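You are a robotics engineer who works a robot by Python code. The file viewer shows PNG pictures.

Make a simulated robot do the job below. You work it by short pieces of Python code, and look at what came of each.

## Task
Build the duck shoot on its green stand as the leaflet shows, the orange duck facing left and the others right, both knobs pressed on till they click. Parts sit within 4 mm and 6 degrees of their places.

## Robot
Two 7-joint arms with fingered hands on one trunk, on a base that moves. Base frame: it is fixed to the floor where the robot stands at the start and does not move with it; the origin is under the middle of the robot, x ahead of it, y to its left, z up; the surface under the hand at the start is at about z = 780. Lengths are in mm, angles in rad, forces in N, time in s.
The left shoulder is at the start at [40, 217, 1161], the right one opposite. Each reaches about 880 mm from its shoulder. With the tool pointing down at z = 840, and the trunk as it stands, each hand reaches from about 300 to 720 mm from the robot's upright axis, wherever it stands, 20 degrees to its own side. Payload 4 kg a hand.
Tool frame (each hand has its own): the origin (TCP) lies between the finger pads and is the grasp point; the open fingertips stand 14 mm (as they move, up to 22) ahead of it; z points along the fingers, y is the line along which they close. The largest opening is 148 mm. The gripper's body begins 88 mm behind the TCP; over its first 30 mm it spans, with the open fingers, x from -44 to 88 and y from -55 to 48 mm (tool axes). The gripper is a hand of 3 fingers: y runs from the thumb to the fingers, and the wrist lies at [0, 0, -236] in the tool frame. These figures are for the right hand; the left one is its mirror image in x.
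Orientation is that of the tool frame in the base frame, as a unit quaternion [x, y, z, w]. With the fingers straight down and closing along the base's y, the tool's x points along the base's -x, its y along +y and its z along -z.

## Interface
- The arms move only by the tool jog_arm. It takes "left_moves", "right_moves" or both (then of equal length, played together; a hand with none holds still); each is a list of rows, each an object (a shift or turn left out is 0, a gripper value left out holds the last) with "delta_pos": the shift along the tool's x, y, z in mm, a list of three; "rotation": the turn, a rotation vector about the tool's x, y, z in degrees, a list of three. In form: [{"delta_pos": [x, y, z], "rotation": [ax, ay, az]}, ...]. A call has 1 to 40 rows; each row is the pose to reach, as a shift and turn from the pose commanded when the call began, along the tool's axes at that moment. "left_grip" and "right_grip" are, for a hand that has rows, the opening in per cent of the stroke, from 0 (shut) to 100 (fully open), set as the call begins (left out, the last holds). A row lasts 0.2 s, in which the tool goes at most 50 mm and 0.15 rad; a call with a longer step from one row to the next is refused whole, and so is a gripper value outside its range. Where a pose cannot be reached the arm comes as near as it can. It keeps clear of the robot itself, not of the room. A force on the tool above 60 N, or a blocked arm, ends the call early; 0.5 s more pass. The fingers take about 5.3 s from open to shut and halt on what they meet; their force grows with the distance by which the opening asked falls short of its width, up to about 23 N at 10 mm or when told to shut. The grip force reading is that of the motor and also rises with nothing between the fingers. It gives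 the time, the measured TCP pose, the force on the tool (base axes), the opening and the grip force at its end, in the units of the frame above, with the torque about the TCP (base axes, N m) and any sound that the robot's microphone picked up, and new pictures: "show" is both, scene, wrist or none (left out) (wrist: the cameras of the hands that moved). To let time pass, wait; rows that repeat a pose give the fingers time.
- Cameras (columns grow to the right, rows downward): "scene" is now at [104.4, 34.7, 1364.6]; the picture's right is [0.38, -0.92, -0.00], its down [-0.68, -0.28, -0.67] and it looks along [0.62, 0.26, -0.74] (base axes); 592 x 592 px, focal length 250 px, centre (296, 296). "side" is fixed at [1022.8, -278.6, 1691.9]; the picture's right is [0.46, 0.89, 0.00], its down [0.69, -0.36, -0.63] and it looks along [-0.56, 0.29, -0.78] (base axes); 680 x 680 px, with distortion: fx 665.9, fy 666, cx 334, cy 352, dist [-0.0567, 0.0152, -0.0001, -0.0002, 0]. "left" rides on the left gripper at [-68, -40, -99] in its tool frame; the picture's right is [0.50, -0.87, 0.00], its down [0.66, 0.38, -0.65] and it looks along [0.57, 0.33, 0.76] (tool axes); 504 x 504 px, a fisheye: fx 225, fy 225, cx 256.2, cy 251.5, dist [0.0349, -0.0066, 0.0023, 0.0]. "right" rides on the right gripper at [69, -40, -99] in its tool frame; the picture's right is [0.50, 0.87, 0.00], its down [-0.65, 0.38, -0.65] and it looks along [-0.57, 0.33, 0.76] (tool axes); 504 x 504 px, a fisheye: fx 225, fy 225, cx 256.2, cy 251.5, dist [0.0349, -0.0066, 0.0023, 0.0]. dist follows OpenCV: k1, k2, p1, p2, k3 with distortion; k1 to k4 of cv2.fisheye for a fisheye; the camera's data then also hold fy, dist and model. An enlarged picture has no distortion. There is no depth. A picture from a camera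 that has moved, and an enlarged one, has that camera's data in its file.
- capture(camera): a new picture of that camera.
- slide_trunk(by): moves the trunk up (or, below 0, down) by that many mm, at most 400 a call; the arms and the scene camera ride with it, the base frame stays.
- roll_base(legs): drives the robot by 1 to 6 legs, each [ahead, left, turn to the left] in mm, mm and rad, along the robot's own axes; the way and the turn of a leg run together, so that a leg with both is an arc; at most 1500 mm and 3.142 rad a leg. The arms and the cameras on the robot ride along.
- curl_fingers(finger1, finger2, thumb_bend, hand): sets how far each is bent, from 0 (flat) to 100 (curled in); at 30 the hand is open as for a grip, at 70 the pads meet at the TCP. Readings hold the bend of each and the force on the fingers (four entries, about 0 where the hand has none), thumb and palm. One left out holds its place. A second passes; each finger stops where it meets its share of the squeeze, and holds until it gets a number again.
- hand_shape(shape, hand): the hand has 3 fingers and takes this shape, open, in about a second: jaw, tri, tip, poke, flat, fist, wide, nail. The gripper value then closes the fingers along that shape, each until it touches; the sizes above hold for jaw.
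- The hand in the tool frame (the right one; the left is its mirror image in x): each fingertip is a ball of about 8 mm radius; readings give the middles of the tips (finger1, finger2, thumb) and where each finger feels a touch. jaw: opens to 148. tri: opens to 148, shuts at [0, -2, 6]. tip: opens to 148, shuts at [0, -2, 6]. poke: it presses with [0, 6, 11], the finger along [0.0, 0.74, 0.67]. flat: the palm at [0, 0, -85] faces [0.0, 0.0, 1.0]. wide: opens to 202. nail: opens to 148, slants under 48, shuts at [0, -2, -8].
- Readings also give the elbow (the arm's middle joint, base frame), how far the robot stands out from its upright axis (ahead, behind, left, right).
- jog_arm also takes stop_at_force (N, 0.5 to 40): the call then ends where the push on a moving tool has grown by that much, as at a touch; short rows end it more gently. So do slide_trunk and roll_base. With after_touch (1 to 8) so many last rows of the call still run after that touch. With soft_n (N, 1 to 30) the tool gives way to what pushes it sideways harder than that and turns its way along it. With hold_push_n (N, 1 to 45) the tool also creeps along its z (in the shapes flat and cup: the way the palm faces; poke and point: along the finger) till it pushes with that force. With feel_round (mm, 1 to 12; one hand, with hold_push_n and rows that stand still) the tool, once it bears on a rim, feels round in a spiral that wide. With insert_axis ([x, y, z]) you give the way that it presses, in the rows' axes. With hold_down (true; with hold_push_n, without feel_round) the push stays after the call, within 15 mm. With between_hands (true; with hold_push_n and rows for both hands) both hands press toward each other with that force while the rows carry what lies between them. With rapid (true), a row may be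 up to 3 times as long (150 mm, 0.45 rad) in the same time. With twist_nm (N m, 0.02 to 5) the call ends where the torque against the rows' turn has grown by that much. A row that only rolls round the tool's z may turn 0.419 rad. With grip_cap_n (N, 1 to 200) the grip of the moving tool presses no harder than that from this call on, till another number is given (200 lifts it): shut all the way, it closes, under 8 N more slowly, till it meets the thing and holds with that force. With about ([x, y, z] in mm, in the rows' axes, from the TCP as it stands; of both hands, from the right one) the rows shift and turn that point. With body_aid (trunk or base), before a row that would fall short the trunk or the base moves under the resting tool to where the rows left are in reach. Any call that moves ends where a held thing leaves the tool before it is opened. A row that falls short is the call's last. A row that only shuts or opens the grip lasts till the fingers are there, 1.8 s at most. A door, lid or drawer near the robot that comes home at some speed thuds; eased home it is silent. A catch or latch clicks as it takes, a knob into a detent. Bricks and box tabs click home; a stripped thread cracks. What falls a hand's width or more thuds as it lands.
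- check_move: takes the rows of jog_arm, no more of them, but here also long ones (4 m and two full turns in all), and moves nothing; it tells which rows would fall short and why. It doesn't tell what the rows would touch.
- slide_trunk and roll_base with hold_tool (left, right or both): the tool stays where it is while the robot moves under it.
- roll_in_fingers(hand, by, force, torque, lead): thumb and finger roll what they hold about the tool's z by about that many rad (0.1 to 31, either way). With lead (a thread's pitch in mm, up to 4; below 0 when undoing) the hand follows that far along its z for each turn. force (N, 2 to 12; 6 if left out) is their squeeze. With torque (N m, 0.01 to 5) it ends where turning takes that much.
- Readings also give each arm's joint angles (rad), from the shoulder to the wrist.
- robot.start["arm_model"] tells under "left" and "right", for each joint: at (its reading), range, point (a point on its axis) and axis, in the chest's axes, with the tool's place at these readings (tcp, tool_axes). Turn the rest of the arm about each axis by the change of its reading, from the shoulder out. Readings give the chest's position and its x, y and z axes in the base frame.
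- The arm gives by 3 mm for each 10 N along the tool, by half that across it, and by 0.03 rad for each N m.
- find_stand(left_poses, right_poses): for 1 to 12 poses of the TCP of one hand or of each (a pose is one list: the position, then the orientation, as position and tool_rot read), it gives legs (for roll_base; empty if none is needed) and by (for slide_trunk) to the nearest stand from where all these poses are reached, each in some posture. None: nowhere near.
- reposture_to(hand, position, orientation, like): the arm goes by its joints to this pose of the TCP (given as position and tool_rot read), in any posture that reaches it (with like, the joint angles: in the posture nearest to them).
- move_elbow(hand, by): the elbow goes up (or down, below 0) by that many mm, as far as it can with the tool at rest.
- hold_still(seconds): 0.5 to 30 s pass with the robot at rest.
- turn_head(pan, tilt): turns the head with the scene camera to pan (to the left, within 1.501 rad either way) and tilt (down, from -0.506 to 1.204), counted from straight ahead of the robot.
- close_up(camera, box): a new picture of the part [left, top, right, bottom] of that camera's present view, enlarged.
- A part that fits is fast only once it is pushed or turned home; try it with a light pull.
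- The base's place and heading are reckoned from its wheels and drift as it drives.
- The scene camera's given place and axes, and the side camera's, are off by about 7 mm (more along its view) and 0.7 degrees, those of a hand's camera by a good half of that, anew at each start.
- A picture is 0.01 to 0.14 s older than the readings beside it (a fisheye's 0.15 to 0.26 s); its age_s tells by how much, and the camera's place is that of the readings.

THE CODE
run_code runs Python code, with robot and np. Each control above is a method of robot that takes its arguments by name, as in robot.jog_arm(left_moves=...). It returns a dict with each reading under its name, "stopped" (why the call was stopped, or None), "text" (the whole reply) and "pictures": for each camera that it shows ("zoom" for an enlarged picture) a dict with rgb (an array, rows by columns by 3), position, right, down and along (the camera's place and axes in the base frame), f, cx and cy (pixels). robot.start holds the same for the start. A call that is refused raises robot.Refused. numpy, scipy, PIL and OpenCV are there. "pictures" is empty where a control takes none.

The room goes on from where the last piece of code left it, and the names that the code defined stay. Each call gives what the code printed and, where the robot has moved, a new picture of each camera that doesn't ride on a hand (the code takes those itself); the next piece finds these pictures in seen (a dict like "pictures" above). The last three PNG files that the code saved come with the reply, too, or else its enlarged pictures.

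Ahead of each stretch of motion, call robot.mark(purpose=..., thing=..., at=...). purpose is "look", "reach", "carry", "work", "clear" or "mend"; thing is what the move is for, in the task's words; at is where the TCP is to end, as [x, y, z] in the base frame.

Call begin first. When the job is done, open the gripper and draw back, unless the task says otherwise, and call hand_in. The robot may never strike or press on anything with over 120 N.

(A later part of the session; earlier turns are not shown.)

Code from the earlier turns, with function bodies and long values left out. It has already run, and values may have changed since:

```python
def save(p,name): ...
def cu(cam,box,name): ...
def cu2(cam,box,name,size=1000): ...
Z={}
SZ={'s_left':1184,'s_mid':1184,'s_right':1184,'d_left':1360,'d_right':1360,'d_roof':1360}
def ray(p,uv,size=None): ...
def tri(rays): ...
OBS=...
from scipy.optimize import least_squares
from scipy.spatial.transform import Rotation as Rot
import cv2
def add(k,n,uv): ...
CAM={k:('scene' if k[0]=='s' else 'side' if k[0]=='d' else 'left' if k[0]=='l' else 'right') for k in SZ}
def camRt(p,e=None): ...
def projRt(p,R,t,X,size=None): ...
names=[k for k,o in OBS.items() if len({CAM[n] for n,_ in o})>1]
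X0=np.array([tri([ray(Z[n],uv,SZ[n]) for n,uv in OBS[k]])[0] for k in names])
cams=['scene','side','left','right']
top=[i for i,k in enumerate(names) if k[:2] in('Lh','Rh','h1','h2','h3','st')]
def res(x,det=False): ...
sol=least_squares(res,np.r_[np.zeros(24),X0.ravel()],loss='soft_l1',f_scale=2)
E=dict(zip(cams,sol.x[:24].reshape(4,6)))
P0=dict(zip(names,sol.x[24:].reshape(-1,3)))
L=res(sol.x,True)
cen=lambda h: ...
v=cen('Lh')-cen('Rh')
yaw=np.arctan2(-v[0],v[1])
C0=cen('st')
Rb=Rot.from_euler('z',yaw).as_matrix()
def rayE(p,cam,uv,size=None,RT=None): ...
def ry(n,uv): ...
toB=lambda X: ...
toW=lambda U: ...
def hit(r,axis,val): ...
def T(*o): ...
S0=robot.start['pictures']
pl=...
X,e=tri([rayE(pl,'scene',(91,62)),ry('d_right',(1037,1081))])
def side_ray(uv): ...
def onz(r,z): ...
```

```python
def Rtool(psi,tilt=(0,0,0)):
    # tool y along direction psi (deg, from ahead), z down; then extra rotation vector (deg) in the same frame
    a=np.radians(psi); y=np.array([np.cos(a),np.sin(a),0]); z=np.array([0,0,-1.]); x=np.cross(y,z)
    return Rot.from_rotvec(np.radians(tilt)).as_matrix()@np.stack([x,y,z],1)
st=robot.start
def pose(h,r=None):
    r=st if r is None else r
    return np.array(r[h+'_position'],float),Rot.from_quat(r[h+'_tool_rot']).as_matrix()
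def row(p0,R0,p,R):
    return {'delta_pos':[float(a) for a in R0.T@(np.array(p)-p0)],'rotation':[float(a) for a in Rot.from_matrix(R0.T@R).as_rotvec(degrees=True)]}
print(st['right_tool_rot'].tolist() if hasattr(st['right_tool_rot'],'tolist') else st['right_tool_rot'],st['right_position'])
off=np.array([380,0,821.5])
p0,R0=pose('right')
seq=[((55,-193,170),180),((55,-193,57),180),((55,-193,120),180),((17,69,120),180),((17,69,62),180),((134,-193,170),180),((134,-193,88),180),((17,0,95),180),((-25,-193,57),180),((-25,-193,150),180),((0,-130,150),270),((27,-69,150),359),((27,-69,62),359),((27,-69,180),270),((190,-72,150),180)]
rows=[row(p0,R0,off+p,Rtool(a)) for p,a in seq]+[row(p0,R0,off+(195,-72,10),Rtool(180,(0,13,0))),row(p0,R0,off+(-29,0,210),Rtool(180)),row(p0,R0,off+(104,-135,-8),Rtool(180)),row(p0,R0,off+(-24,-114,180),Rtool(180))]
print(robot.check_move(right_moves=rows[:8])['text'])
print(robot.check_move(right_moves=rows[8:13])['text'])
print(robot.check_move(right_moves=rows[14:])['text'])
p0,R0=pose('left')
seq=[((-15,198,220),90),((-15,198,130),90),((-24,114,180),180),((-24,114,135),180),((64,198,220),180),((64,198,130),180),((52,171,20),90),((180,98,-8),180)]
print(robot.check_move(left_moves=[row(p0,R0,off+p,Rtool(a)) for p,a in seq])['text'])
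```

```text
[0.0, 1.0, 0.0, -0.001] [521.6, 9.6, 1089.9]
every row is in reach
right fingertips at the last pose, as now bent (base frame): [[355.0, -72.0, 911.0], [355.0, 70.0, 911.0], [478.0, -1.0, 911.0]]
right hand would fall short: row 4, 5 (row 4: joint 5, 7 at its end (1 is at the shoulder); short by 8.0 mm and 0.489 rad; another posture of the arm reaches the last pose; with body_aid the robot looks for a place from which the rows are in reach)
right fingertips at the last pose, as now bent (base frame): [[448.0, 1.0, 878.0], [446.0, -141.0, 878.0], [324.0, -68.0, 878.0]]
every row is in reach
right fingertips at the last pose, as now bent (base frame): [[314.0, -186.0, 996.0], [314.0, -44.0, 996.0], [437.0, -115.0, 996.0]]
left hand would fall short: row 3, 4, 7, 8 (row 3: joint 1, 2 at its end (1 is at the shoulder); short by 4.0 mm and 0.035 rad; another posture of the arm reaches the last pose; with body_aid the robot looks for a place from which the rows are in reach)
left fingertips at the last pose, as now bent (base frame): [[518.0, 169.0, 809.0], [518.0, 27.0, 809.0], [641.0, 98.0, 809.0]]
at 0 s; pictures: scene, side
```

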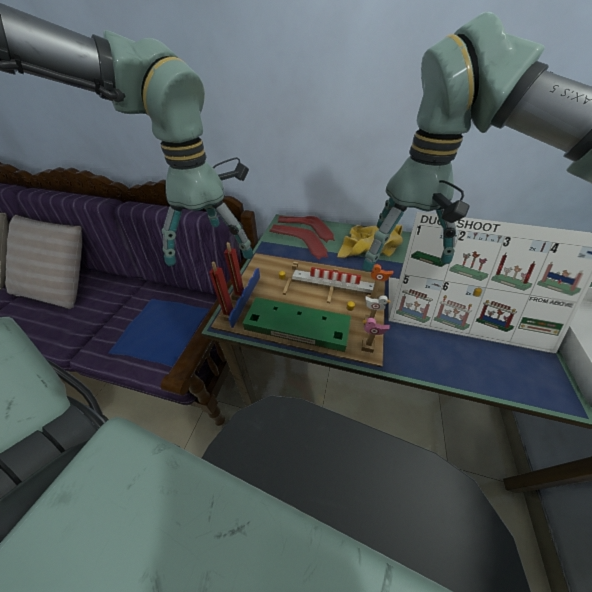

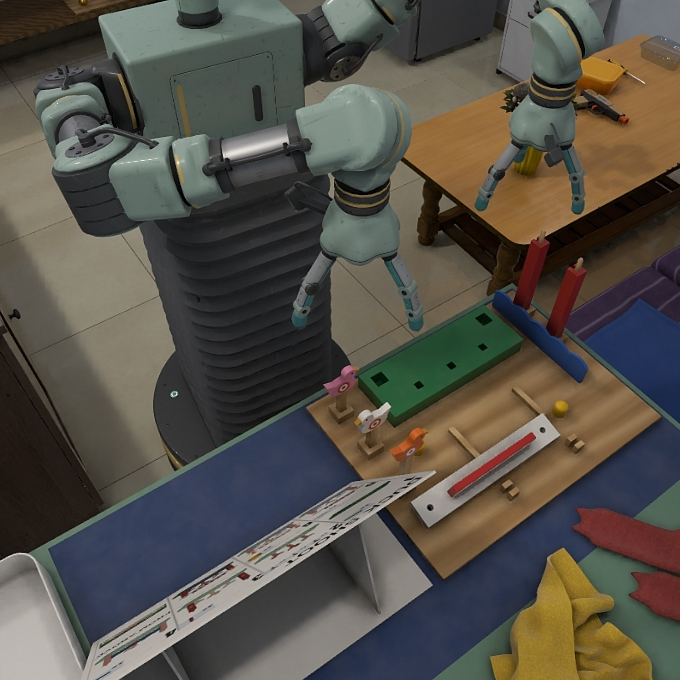

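```python
AM=robot.start['arm_model']
def fk(h,q):
    m=AM[h]; R=np.eye(3); t=np.zeros(3); pts=[]
    for i in range(7):
        p=np.array(m['point'][i]); a=np.array(m['axis'][i]); a/=np.linalg.norm(a)
        pts.append(R@p+t)
        Ri=Rot.from_rotvec(a*(q[i]-m['at'][i])).as_matrix()
        t=t+R@(p-Ri@p); R=R@Ri
    return R@np.array(m['tcp'])+t,R@np.array(m['tool_axes']).T,np.array(pts)
CH=np.array([5.6,1,1160.1])
def ik(h,p,R,q0,ez=None,w=1.):
    rg=np.array(AM[h]['range'])
    def f(q):
        pp,RR,pts=fk(h,q)
        r=np.r_[pp+CH-p,Rot.from_matrix(RR.T@R).as_rotvec()*300,(q-q0)*w]
        if ez is not None: r=np.r_[r,(pts[3][2]-ez)*0.1]
        return r
    s=least_squares(f,np.clip(q0,rg[:,0]+1e-3,rg[:,1]-1e-3),bounds=(rg[:,0],rg[:,1]))
    return s.x,np.linalg.norm(s.fun[:6]),fk(h,s.x)[2][3]+CH
np.set_printoptions(precision=2)
qr=np.array(AM['right']['at'])
for name,p in [('pinkpick',(-25,-193,57)),('pinkplace',(27,-69,62))]:
  for ez in (0,100):
    q=qr.copy()
    for psi in (90,60,30,0,-30):
        q,e,el=ik('right',off+p,Rtool(psi),q,ez); print(name,ez,psi,q,round(e,1),el)
    q=qr.copy()
    for psi in (120,180,240,300,330,360):
        q,e,el=ik('right',off+p,Rtool(psi),q,ez); print(name,ez,psi,q,round(e,1),el)
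```

```text
pinkpick 0 90 [ 1.59  0.82 -1.78  2.33 -2.22  1.7   2.57] 0.0 [ 310.6  -465.09 1159.68]
pinkpick 0 60 [ 1.45  0.83 -1.61  2.33 -2.3   1.86  3.  ] 0.7 [ 306.07 -467.93 1129.  ]
pinkpick 0 30 [ 0.98  0.74 -1.01  2.33 -2.83  2.57  3.  ] 1.6 [ 288.43 -445.6  1016.7 ]
pinkpick 0 0 [ 0.86  0.78 -0.73  2.16 -2.86  2.74  3.  ] 74.1 [ 263.31 -460.48 1000.89]
pinkpick 0 -30 [ 0.78  0.85 -0.54  1.97 -2.86  2.86  3.  ] 161.1 [ 237.79 -481.22 1000.25]
pinkpick 0 120 [ 1.59  0.82 -1.78  2.33 -2.22  1.7   2.04] 0.0 [ 310.61 -465.07 1159.82]
pinkpick 0 180 [ 1.59  0.82 -1.79  2.33 -2.22  1.7   1.  ] 0.0 [ 310.7  -464.98 1160.37]
pinkpick 0 240 [ 1.59  0.82 -1.79  2.33 -2.22  1.7  -0.05] 0.0 [ 310.73 -464.95 1160.37]
pinkpick 0 300 [ 1.59  0.82 -1.79  2.33 -2.22  1.7  -1.09] 0.0 [ 310.75 -464.93 1160.37]
pinkpick 0 330 [ 1.59  0.82 -1.79  2.33 -2.22  1.7  -1.62] 0.0 [ 310.73 -464.95 1160.24]
pinkpick 0 360 [ 1.59  0.82 -1.79  2.33 -2.22  1.7  -2.14] 0.0 [ 310.71 -464.96 1160.24]
pinkpick 100 90 [ 1.97  0.68 -2.29  2.33 -1.99  1.21  2.8 ] 0.0 [ 322.59 -429.72 1259.05]
pinkpick 100 60 [ 1.47  0.84 -1.63  2.32 -2.28  1.84  3.  ] 2.8 [ 306.15 -468.41 1133.78]
pinkpick 100 30 [ 0.99  0.74 -1.01  2.33 -2.82  2.56  3.  ] 2.7 [ 288.96 -445.78 1017.92]
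pinkpick 100 0 [ 0.87  0.78 -0.73  2.16 -2.86  2.74  3.  ] 74.1 [ 264.25 -460.36 1002.03]
pinkpick 100 -30 [ 0.79  0.85 -0.54  1.97 -2.86  2.86  3.  ] 161.1 [ 238.87 -481.08 1001.35]
pinkpick 100 120 [ 1.97  0.68 -2.29  2.33 -1.99  1.21  2.27] 0.0 [ 322.6  -429.66 1259.16]
pinkpick 100 180 [ 1.97  0.68 -2.3   2.33 -1.98  1.2   1.23] 0.0 [ 322.73 -428.94 1260.31]
pinkpick 100 240 [ 1.97  0.68 -2.3   2.33 -1.98  1.2   0.18] 0.0 [ 322.76 -428.9  1260.32]
pinkpick 100 300 [ 1.97  0.68 -2.3   2.33 -1.98  1.2  -0.86] 0.0 [ 322.78 -428.88 1260.32]
pinkpick 100 330 [ 1.97  0.68 -2.3   2.33 -1.98  1.21 -1.39] 0.0 [ 322.76 -428.95 1260.21]
pinkpick 100 360 [ 1.97  0.68 -2.3   2.33 -1.98  1.21 -1.91] 0.0 [ 322.75 -428.97 1260.21]
pinkplace 0 90 [ 1.58  0.44 -1.73  2.03 -2.16  1.72  2.64] 0.0 [ 384.24 -344.53 1159.67]
pinkplace 0 60 [ 1.4   0.44 -1.5   2.03 -2.37  2.01  3.  ] 1.0 [ 379.03 -346.59 1105.75]
pinkplace 0 30 [ 1.13  0.38 -1.13  1.98 -2.86  2.57  3.  ] 17.7 [ 362.01 -329.09 1024.84]
pinkplace 0 0 [ 1.14  0.39 -1.02  1.7  -2.86  2.71  3.  ] 106.0 [ 363.63 -333.63 1032.72]
pinkplace 0 -30 [ 1.33  0.27 -1.18  1.18 -2.86  2.86  3.  ] 192.7 [ 392.28 -288.78 1086.74]
pinkplace 0 120 [ 1.58  0.44 -1.73  2.03 -2.16  1.72  2.12] 0.0 [ 384.25 -344.52 1159.8 ]
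pinkplace 0 180 [ 1.58  0.44 -1.73  2.03 -2.15  1.72  1.07] 0.0 [ 384.28 -344.43 1160.35]
pinkplace 0 240 [ 1.58  0.43 -1.73  2.03 -2.15  1.72  0.03] 0.0 [ 384.3  -344.39 1160.36]
pinkplace 0 300 [ 1.58  0.43 -1.73  2.03 -2.15  1.72 -1.02] 0.0 [ 384.31 -344.37 1160.36]
pinkplace 0 330 [ 1.58  0.43 -1.73  2.03 -2.15  1.72 -1.55] 0.0 [ 384.3  -344.39 1160.23]
pinkplace 0 360 [ 1.58  0.43 -1.73  2.03 -2.15  1.72 -2.07] 0.0 [ 384.29 -344.4  1160.23]
pinkplace 100 90 [ 1.89  0.32 -2.14  2.03 -1.8   1.21  2.82] 0.0 [ 381.37 -309.52 1259.06]
pinkplace 100 60 [ 1.41  0.44 -1.51  2.02 -2.36  1.99  3.  ] 2.8 [ 379.55 -346.64 1109.15]
pinkplace 100 30 [ 1.13  0.38 -1.13  1.98 -2.86  2.58  3.  ] 17.8 [ 362.54 -328.7  1025.78]
pinkplace 100 0 [ 1.15  0.39 -1.02  1.7  -2.86  2.71  3.  ] 106.0 [ 364.32 -333.06 1033.96]
pinkplace 100 -30 [ 1.33  0.27 -1.18  1.18 -2.86  2.86  3.  ] 192.7 [ 392.81 -287.33 1087.87]
pinkplace 100 120 [ 1.89  0.32 -2.14  2.03 -1.8   1.21  2.3 ] 0.0 [ 381.35 -309.49 1259.13]
pinkplace 100 180 [ 1.9   0.32 -2.14  2.03 -1.8   1.21  1.26] 0.0 [ 381.22 -308.81 1260.22]
pinkplace 100 240 [ 1.9   0.32 -2.14  2.03 -1.8   1.21  0.21] 0.0 [ 381.23 -308.77 1260.23]
pinkplace 100 300 [ 1.9   0.32 -2.14  2.03 -1.8   1.21 -0.84] 0.0 [ 381.23 -308.75 1260.23]
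pinkplace 100 330 [ 1.9   0.32 -2.14  2.03 -1.8   1.21 -1.36] 0.0 [ 381.24 -308.79 1260.17]
pinkplace 100 360 [ 1.9   0.32 -2.14  2.03 -1.8   1.21 -1.89] 0.0 [ 381.24 -308.8  1260.17]
at 0 s; pictures: none, as the robot has not moved
```

```python
tgt=toW((-380,0,0))[:2]; th=yaw
al=Rot.from_euler('z',-th/2).as_matrix()[:2,:2]@tgt/np.sinc(th/2/np.pi)
robot.mark(purpose='reach',thing='white duck',at=[float(a) for a in toW((55,-193,57))])
st=robot.roll_base(legs=[[float(al[0]),float(al[1]),float(th)]])
print(st['text'])
print({a:b for a,b in st['pictures']['scene'].items() if a!='rgb'})
```

```text
clock: 2.4
left_position: [492.2, 555.0, 1071.5]
left_tool_rot: [-0.062, 0.998, -0.001, 0.0]
left_ft_force: [-0.1, -0.1, 0.5]
left_wrist_torque: [-0.01, 0.0, 0.02]
left_gripper_width: 147.8
left_grip_force: 0.0
left_shape: jaw
left_bend: [30.0, 30.0, 30.0]
left_finger forces: [0.0, 0.1, 0.0, 0.1, 0.0, 0.1]
left_fingertips: [[-71.5, 40.5, 6.1], [71.0, 40.7, 6.3], [0.0, -82.4, 6.3]]
left_joint angles: [-0.433, 2.354, 0.38, 1.897, -1.347, 1.435, -1.45]
left_elbow: [233.8, 634.4, 1390.0]
right_position: [631.6, 224.3, 1089.1]
right_tool_rot: [-0.063, 0.998, 0.0, -0.001]
right_ft_force: [-0.4, -1.1, -0.9]
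right_wrist_torque: [0.02, -0.02, 0.01]
right_gripper_width: 148.0
right_grip_force: 0.1
right_shape: jaw
right_bend: [30.0, 30.0, 30.0]
right_finger forces: [0.1, 0.0, 0.0, 0.0, 0.0, 0.0]
right_fingertips: [[70.8, 40.2, 5.4], [-70.9, 40.7, 5.8], [-0.1, -81.8, 6.2]]
right_joint angles: [1.845, 0.129, -1.459, 1.292, -2.142, 2.229, 1.977]
right_elbow: [535.4, -31.2, 1260.5]
trunk travel left (down, up): [-332.0, 174.0]
robot x, y, heading: [118.4, 148.8, 0.126]
stands out: [604.0, 276.0, 549.0, 301.0]
chest position: [120.7, 149.9, 1160.3]
chest axes: [[0.9918, 0.1281, -0.0038], [-0.1281, 0.9918, -0.0008], [0.0037, 0.0013, 1.0]]
head pan, tilt: [0.394, 0.826]
{'position': array([ 215.4,  196.3, 1364.7]), 'right': array([ 0.5 , -0.87, -0.  ]), 'down': array([-0.64, -0.37, -0.67]), 'along': array([ 0.58,  0.34, -0.74]), 'f': 250.2, 'cx': 296.0, 'cy': 296.0, 'age_s': 0.025}
at 2 s; pictures: scene, side
```

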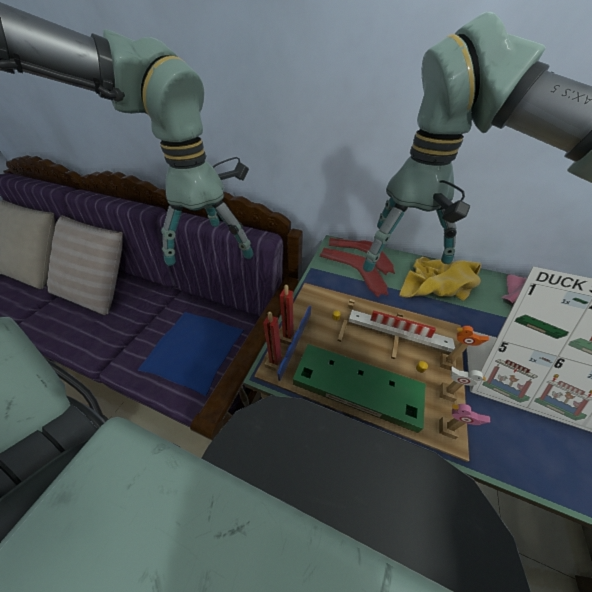

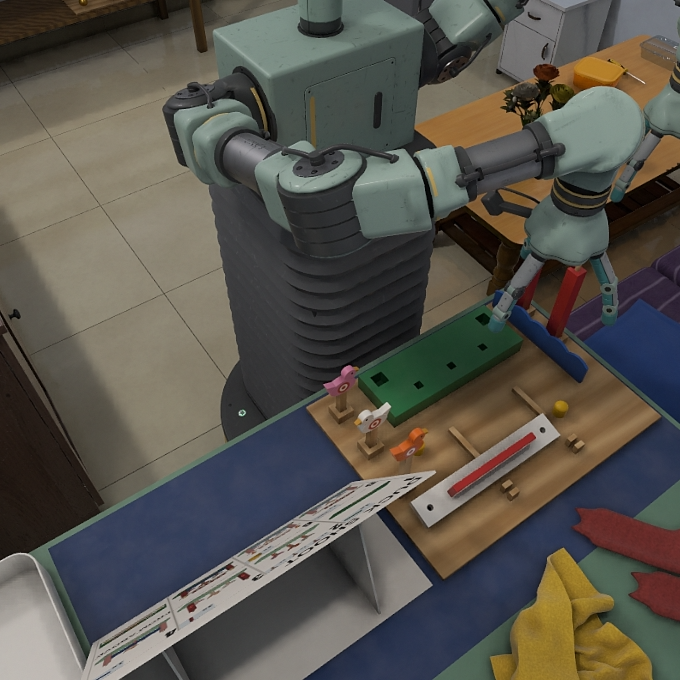

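```python
def shot(n,cam,box,fn,size=None):
    size=size or {'scene':1184,'side':1360}.get(cam,1008)
    Z[n]=cu2(cam,box,fn,size); SZ[n]=size; CAM[n]=cam; return Z[n]
st1=st
shot('s2_l','scene',[250,275,370,395],'a.png')
shot('s2_r','scene',[360,305,495,440],'b.png')
shot('r2','right',[60,20,330,290],'c.png')
```

```text
at 2 s; pictures: a.png, b.png, c.png
```

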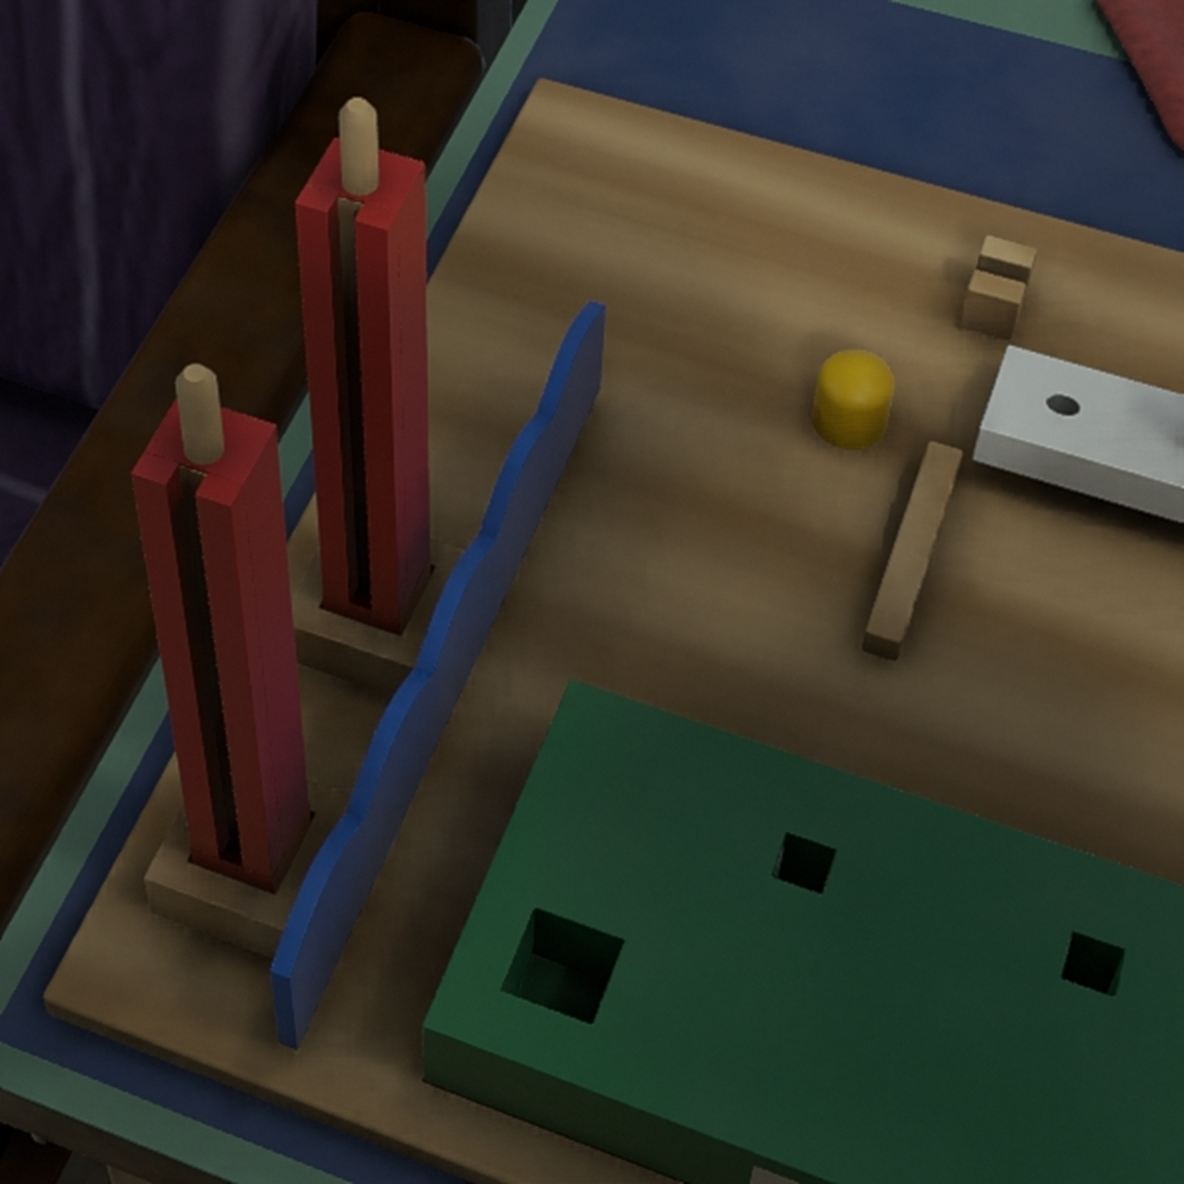

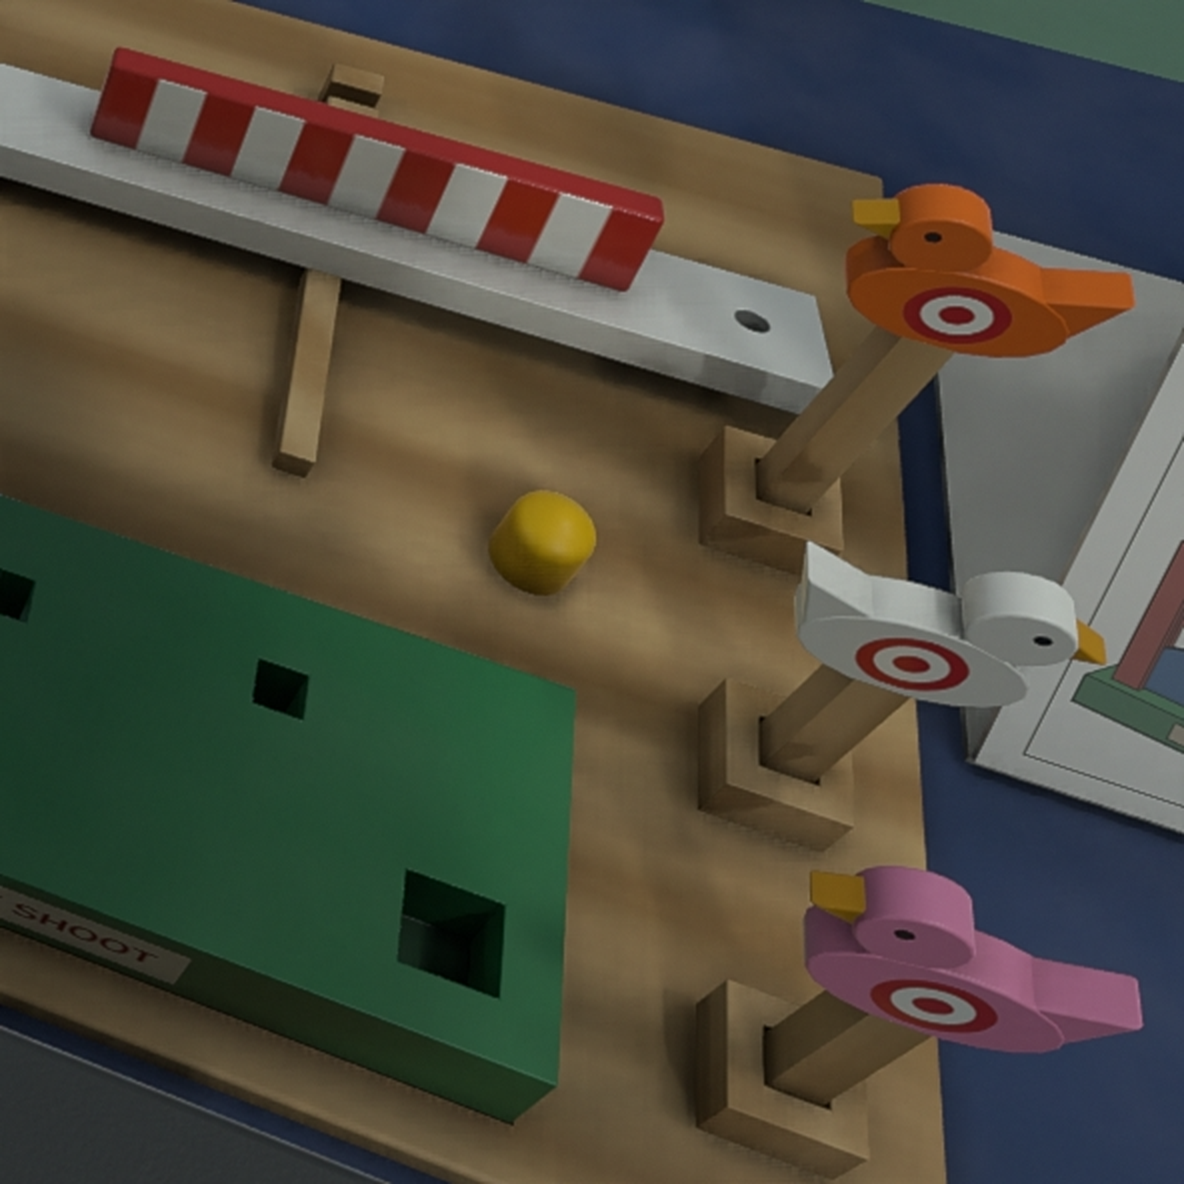

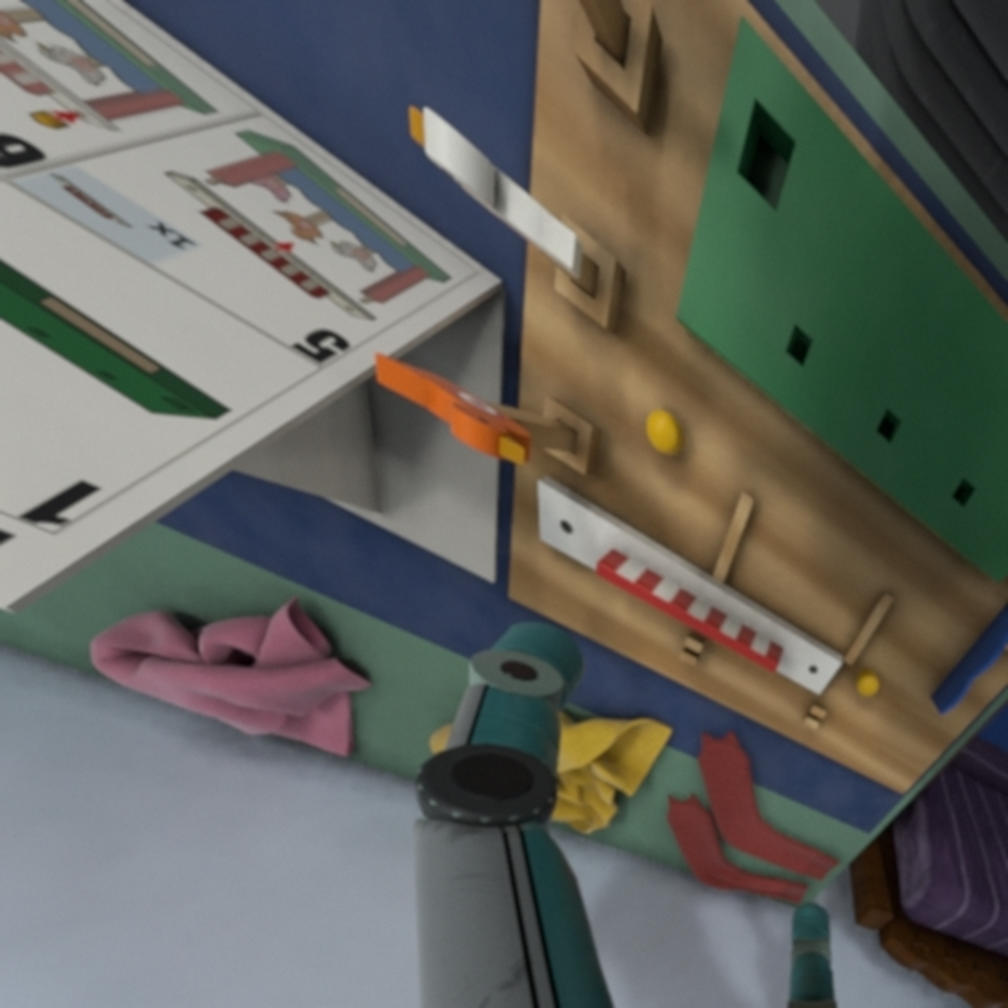

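```python
shot('d2_rh','side',[475,170,645,340],'a.png')
shot('r2_f','right',[60,90,450,350],'b.png')
shot('l2','left',[130,0,330,150],'c.png')
for k in ('r2_f','l2'): print({a:(b if a!='rgb' else b.shape) for a,b in Z[k].items()})
```

```text
{'position': array([ 569.8,  177.5, 1190.2]), 'right': array([-0.61,  0.8 ,  0.  ]), 'down': array([0.6 , 0.46, 0.65]), 'along': array([ 0.52,  0.4 , -0.76]), 'f': 172.1, 'cx': 254.8, 'cy': 302.8, 'age_s': 0.206, 'rgb': (504, 504, 3)}
{'position': array([ 563.8,  524.9, 1170.3]), 'right': array([-0.39, -0.92,  0.  ]), 'down': array([-0.7 ,  0.29,  0.65]), 'along': array([-0.6 ,  0.25, -0.76]), 'f': 117.5, 'cx': 251.8, 'cy': 251.8, 'age_s': 0.194, 'rgb': (504, 504, 3)}
at 2 s; pictures: a.png, b.png, c.png
```

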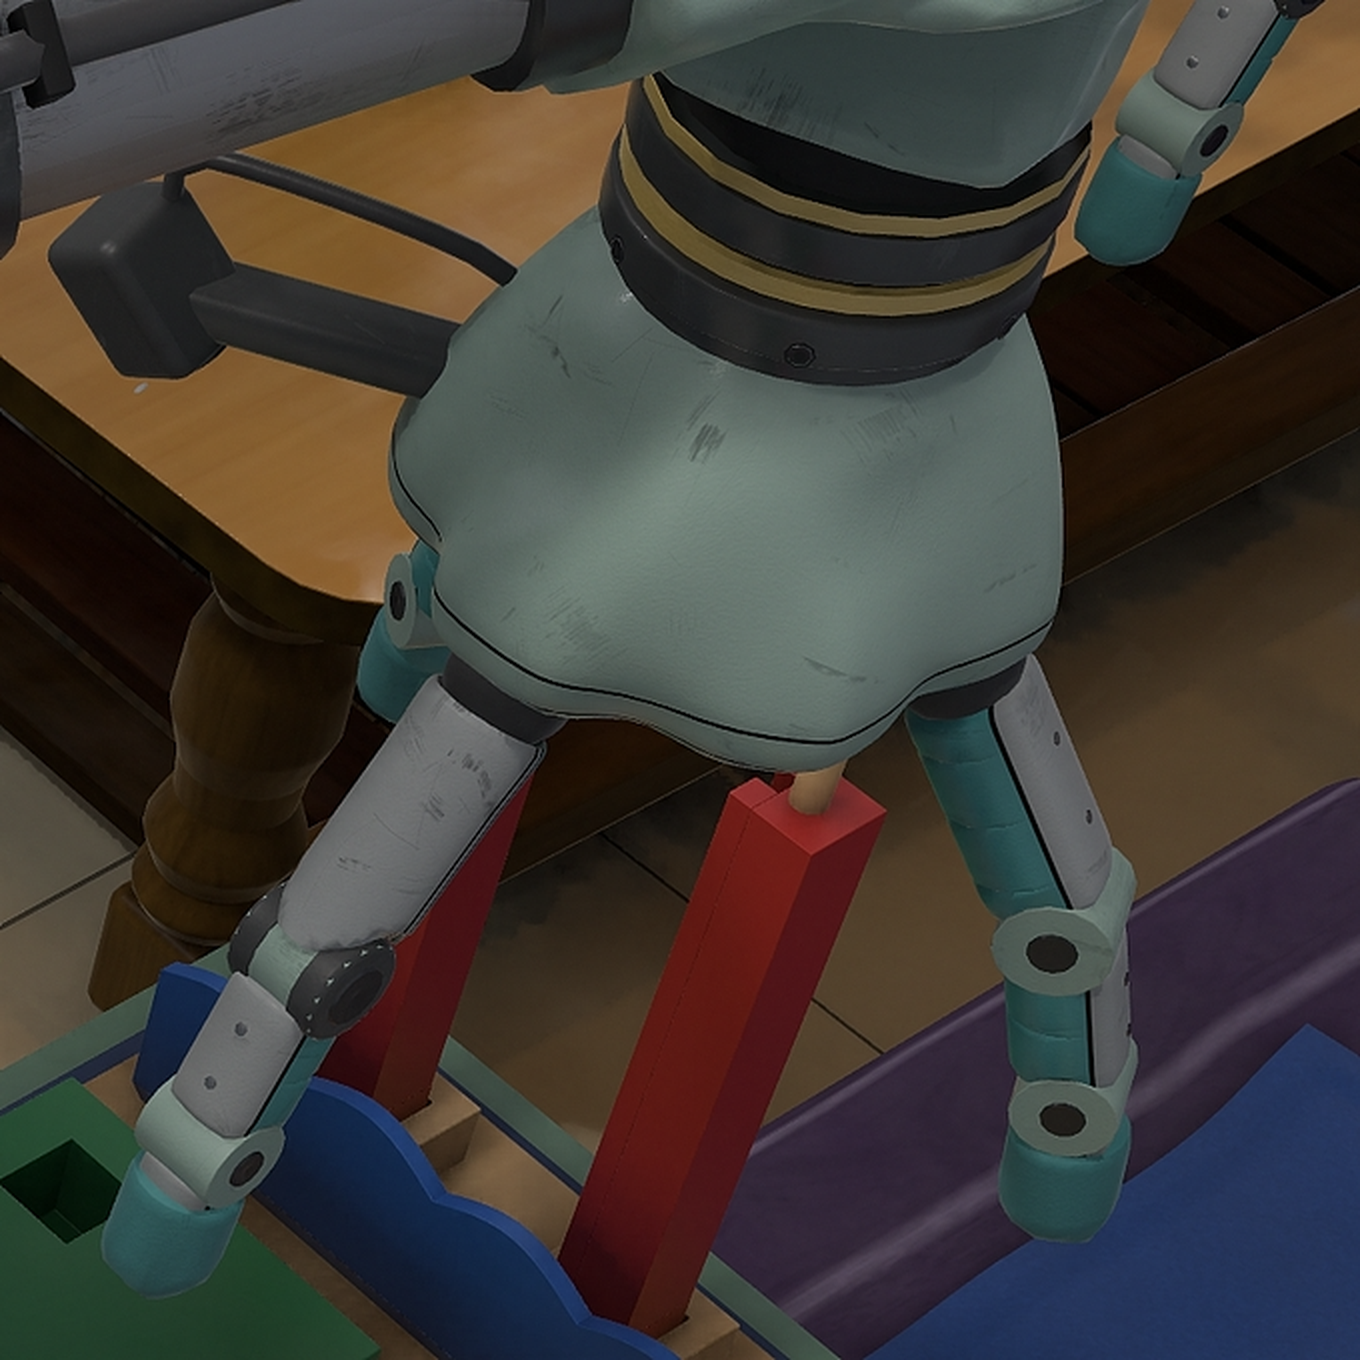

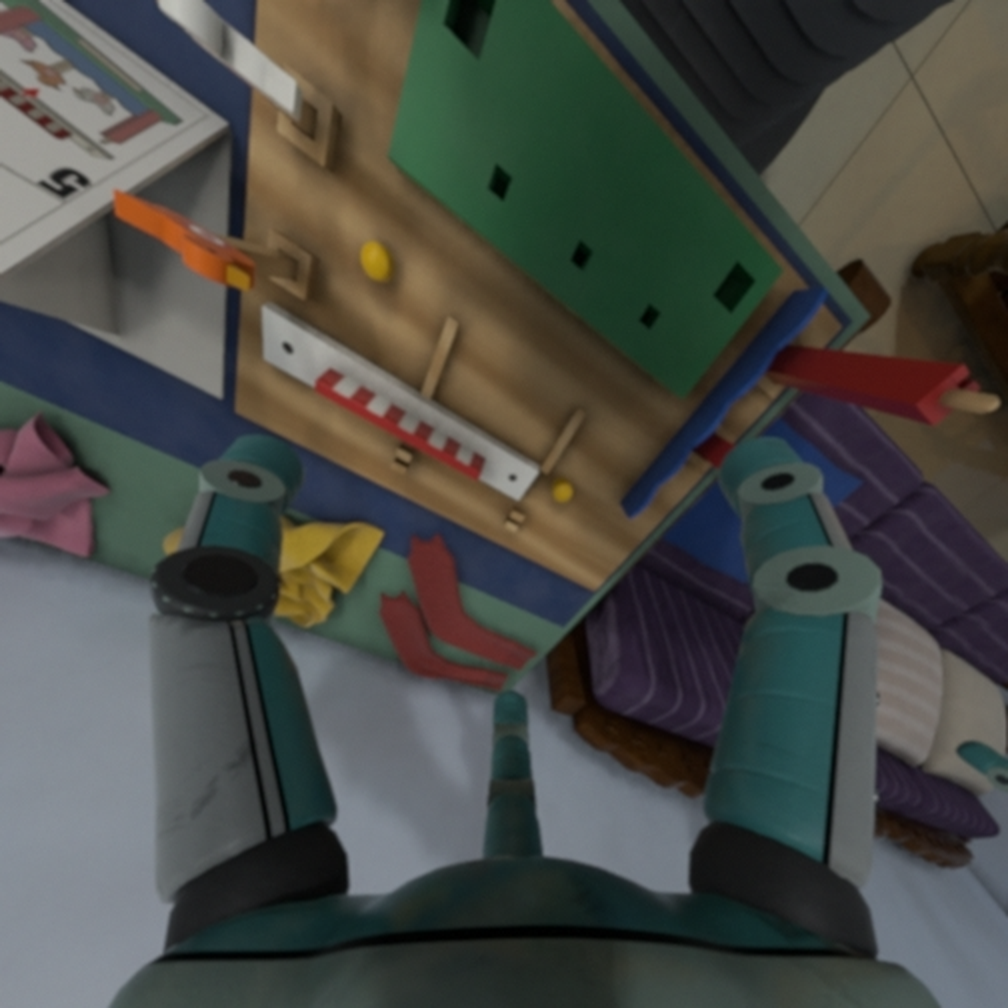

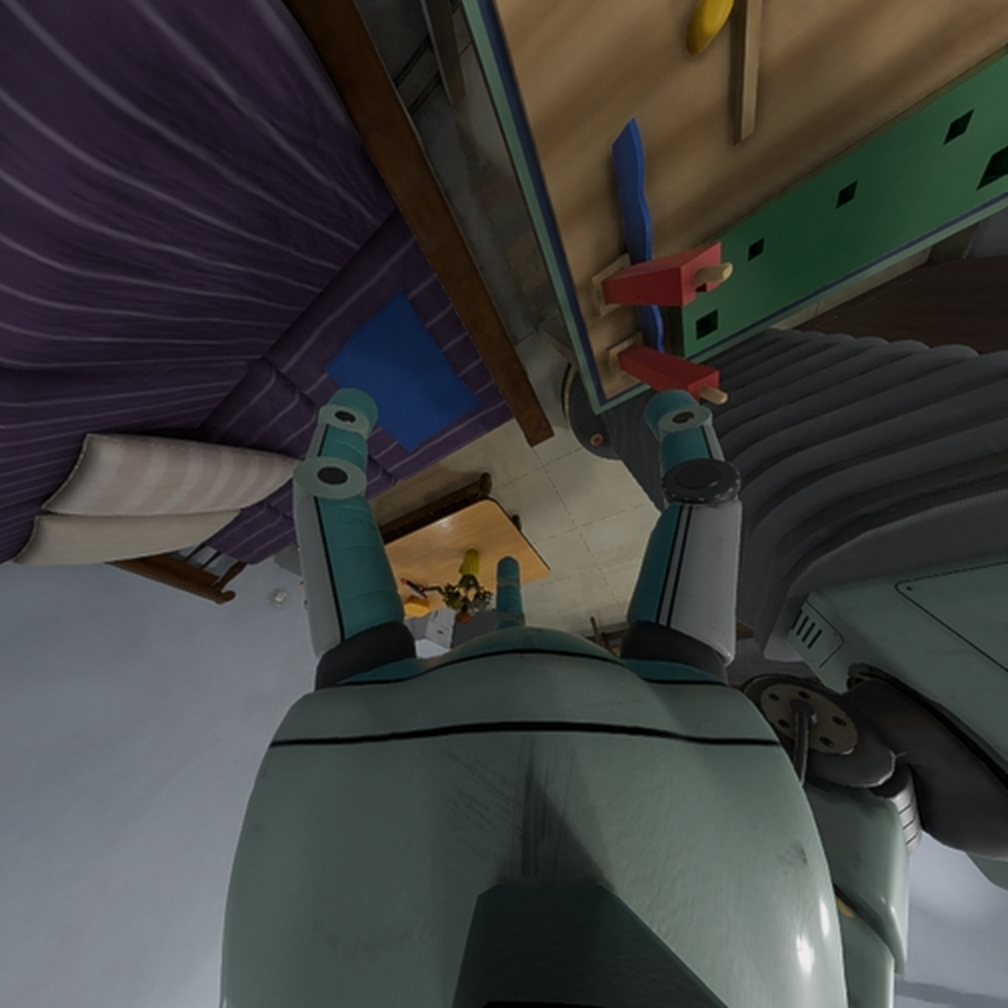

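```python
for n,s in (('d_rh',1360),('d_lh',1360),('s_rh',1184)): SZ[n]=s; CAM[n]='side' if n[0]=='d' else 'scene'
for k,uv in {'Lh_fl':(501,992),'Lh_fr':(592,1023),'Lh_br':(625,938),'Lh_bl':(536,908),'h1_fl':(772,877),'h1_fr':(823,894),'h1_br':(837,848),'h1_bl':(788,832),
 'h2_fl':(1061,977),'h2_fr':(1115,995),'h2_br':(1125,948),'h2_bl':(1072,931),'st_fl':(423,1026),'st_bl':(570,680),
 'p1_fl':(133,473),'p1_fr':(232,506),'p1_br':(277,426),'p1_tip':(196,372),'p2_fl':(297,203),'p2_fr':(387,229),'p2_br':(425,161),'p2_bl':(335,138),'p2_tip':(358,104),
 'w_f_top_r':(291,979),'w_f_bot_r':(297,1048),'w_b_top_r':(605,306),'rf_fl':(981,429),'rf_bl':(1009,346),'rf_hl':(1063,405)}.items(): add(k,'s2_l',uv)
for k,uv in {'h3_fl':(252,703),'h3_fr':(305,720),'h3_br':(309,675),'h3_bl':(258,658),'Rh_fl':(398,962),'Rh_fr':(500,998),'Rh_br':(505,904),'Rh_bl':(406,869),'st_fr':(557,1085),'st_br':(576,690),
 'rf_hr':(752,321),'pk_tail_f':(1141,1028),'pk_tail_b':(1137,979),'wh_tail_f':(808,586),'wh_tail_b':(807,542),'or_tail_f':(1134,309),'or_tail_b':(1129,273),
 'wh_t':(911,664),'or_t':(957,315),'pk_t':(933,1006),'rf_br':(815,296),'wh_e':(1043,641),'or_e':(933,237),'pk_e':(905,935)}.items(): add(k,'s2_r',uv)
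for k,uv in {'wh_t':(660,548),'or_t':(708,199),'pk_t':(644,841),'wh_e':(764,488),'or_e':(660,107),'pk_e':(587,751)}.items(): add(k,'s_right',uv)
add('wh_t','r_st',(227,570)); add('or_t','r_st',(161,763)); add('rf_br','d_roof',(167,1152)); add('rf_fr','d_roof',(43,970))
for k,uv in {'Rh_fr':(757,98),'Rh_fl':(796,146),'Rh_bl':(776,211),'Rh_br':(737,170),'h3_fr':(795,324),'h3_fl':(812,342),'h3_bl':(802,367),'h3_br':(786,349),'st_br':(678,317),'st_fr':(746,16),
 'rf_hr':(566,527),'rf_hl':(813,669),'rf_br':(541,542),'rf_fr':(538,482),'rf_bl':(820,695)}.items(): add(k,'r2',uv)
for k,uv in {'Lh_fr':(739,262),'Lh_fl':(755,280),'Lh_bl':(731,312),'Lh_br':(714,294),'st_fl':(783,272),'st_bl':(682,398),'p1_fr':(967,366),'p1_br':(920,405),'p1_bl':(933,425),'p1_tip':(995,403)}.items(): add(k,'r2_f',uv)
OLD={'s_left','s_mid','s_right','l_st','l_po','r_st','s_rh'}
# hand observations: (picture, hand, reading, old?, kind, uv)
HO=[]
def addh(n,h,r,old,items):
    for kind,uv in items: HO.append([n,h,r,old,kind,np.array(uv,float),None])
s0=robot.start
addh('d_rh','right',s0,1,[('d',(196,1134)),('m',(990,984)),('d',(1044,1160)),('s',(560,337)),('s',(786,326))])
addh('d_lh','left',s0,1,[('d',(259,1142)),('m',(1026,982)),('d',(1042,1166)),('s',(767,317)),('s',(968,308)),('s',(623,229))])
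addh('s_rh','right',s0,1,[('m',(284,903)),('d',(194,1076)),('m',(289,585)),('d',(233,702)),('d',(860,1015)),('s',(527,138)),('s',(723,190)),('s',(905,169))])
addh('d2_rh','right',st1,0,[('d',(246,1168)),('m',(1052,954)),('d',(1063,1119)),('d',(398,600)),('s',(799,355)),('s',(617,251))])
addh('d2_rh','left',st1,0,[('d',(1214,139))])
addh('r2_f','right',st1,0,[('d',(244,479)),('d',(778,481)),('m',(812,577))])
addh('l2','left',st1,0,[('d',(344,416)),('m',(331,476)),('d',(682,416))])
def feats(hp,kind,tips):
    if kind=='s':
        a=np.radians(hp[8]+60*np.arange(6)); return np.stack([hp[6]*np.cos(a),hp[6]*np.sin(a),np.full(6,hp[7])],1)
    r,z,w=hp[0:3] if kind=='d' else hp[3:6]
    out=[]
    for t in np.array(tips):
        a=np.round((np.degrees(np.arctan2(t[1],t[0]))-30)/120)*120+30; a=np.radians(a); e=np.array([np.cos(a),np.sin(a),0]); l=np.array([-np.sin(a),np.cos(a),0])
        dev=t-(82*e+[0,0,6])
        for s in(1,-1): out.append(r*e+s*w*l+[0,0,z]+dev*(0.85 if kind=='d' else .55))
    return np.array(out)
hp0=np.array([80,-10,8,70,-38,9,29,-162,0.])
for ph in (0,15,30,45):
    hp0[8]=ph; ds=[]
    for o in HO:
        n,h,r,old,kind,uv,_=o; p,R=pose(h,r)
        U=projRt(Z[n],*camRt(Z[n],E[CAM[n]]),feats(hp0,kind,r[h+'_fingertips'])@R.T+p,SZ[n]); i=np.argmin(np.linalg.norm(U-uv,axis=1))
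        if kind=='s' or ph==0: ds.append((n,kind,i,(U[i]-uv).round()))
    print(ph,ds)
```

```text
0 [('d_rh', 'd', np.int64(5), array([-6., 29.])), ('d_rh', 'm', np.int64(2), array([23., 54.])), ('d_rh', 'd', np.int64(2), array([15., 28.])), ('d_rh', 's', np.int64(4), array([-17., -71.])), ('d_rh', 's', np.int64(3), array([-20., -54.])), ('d_lh', 'd', np.int64(5), array([-2., 27.])), ('d_lh', 'm', np.int64(0), array([23., 51.])), ('d_lh', 'd', np.int64(0), array([19., 26.])), ('d_lh', 's', np.int64(4), array([ 13., -74.])), ('d_lh', 's', np.int64(3), array([ 12., -61.])), ('d_lh', 's', np.int64(5), array([ 32., -78.])), ('s_rh', 'm', np.int64(1), array([-23.,  45.])), ('s_rh', 'd', np.int64(1), array([-12.,  20.])), ('s_rh', 'm', np.int64(3), array([-19.,  27.])), ('s_rh', 'd', np.int64(3), array([-8.,  9.])), ('s_rh', 'd', np.int64(4), array([-3., 19.])), ('s_rh', 's', np.int64(1), array([ 14., -87.])), ('s_rh', 's', np.int64(0), array([  0., -87.])), ('s_rh', 's', np.int64(5), array([ 12., -76.])), ('d2_rh', 'd', np.int64(5), array([38., 24.])), ('d2_rh', 'm', np.int64(2), array([60., 41.])), ('d2_rh', 'd', np.int64(2), array([57., 18.])), ('d2_rh', 'd', np.int64(1), array([33.,  7.])), ('d2_rh', 's', np.int64(4), array([ 53., -74.])), ('d2_rh', 's', np.int64(5), array([ 72., -82.])), ('d2_rh', 'd', np.int64(5), array([25., 15.])), ('r2_f', 'd', np.int64(4), array([  8., -18.])), ('r2_f', 'd', np.int64(1), array([ -8., -17.])), ('r2_f', 'm', np.int64(0), array([-14.,  18.])), ('l2', 'd', np.int64(0), array([-7., -7.])), ('l2', 'm', np.int64(1), array([-11.,  17.])), ('l2', 'd', np.int64(5), array([-11.,  -4.]))]
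15 [('d_rh', 's', np.int64(4), array([-62., -94.])), ('d_rh', 's', np.int64(3), array([-74., -41.])), ('d_lh', 's', np.int64(4), array([-34., -92.])), ('d_lh', 's', np.int64(3), array([-33., -51.])), ('d_lh', 's', np.int64(5), array([  32., -104.])), ('s_rh', 's', np.int64(1), array([  -4., -103.])), ('s_rh', 's', np.int64(0), array([-57., -96.])), ('s_rh', 's', np.int64(5), array([-23., -67.])), ('d2_rh', 's', np.int64(4), array([ -2., -93.])), ('d2_rh', 's', np.int64(5), array([  63., -116.]))]
30 [('d_rh', 's', np.int64(3), array([ 94., -49.])), ('d_rh', 's', np.int64(2), array([  62., -104.])), ('d_lh', 's', np.int64(3), array([117., -58.])), ('d_lh', 's', np.int64(3), array([-84., -49.])), ('d_lh', 's', np.int64(4), array([ 73., -26.])), ('s_rh', 's', np.int64(0), array([ 87., -56.])), ('s_rh', 's', np.int64(5), array([113., -83.])), ('s_rh', 's', np.int64(5), array([-69., -62.])), ('d2_rh', 's', np.int64(4), array([ -49., -120.])), ('d2_rh', 's', np.int64(4), array([133., -16.]))]
45 [('d_rh', 's', np.int64(3), array([ 36., -55.])), ('d_rh', 's', np.int64(2), array([ 27., -75.])), ('d_lh', 's', np.int64(3), array([ 64., -62.])), ('d_lh', 's', np.int64(2), array([ 48., -77.])), ('d_lh', 's', np.int64(4), array([ 46., -52.])), ('s_rh', 's', np.int64(0), array([ 44., -71.])), ('s_rh', 's', np.int64(5), array([ 58., -82.])), ('s_rh', 's', np.int64(4), array([ 33., -89.])), ('d2_rh', 's', np.int64(3), array([112., -63.])), ('d2_rh', 's', np.int64(4), array([ 96., -47.]))]
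at 2 s; pictures: none, as the robot has not moved
```

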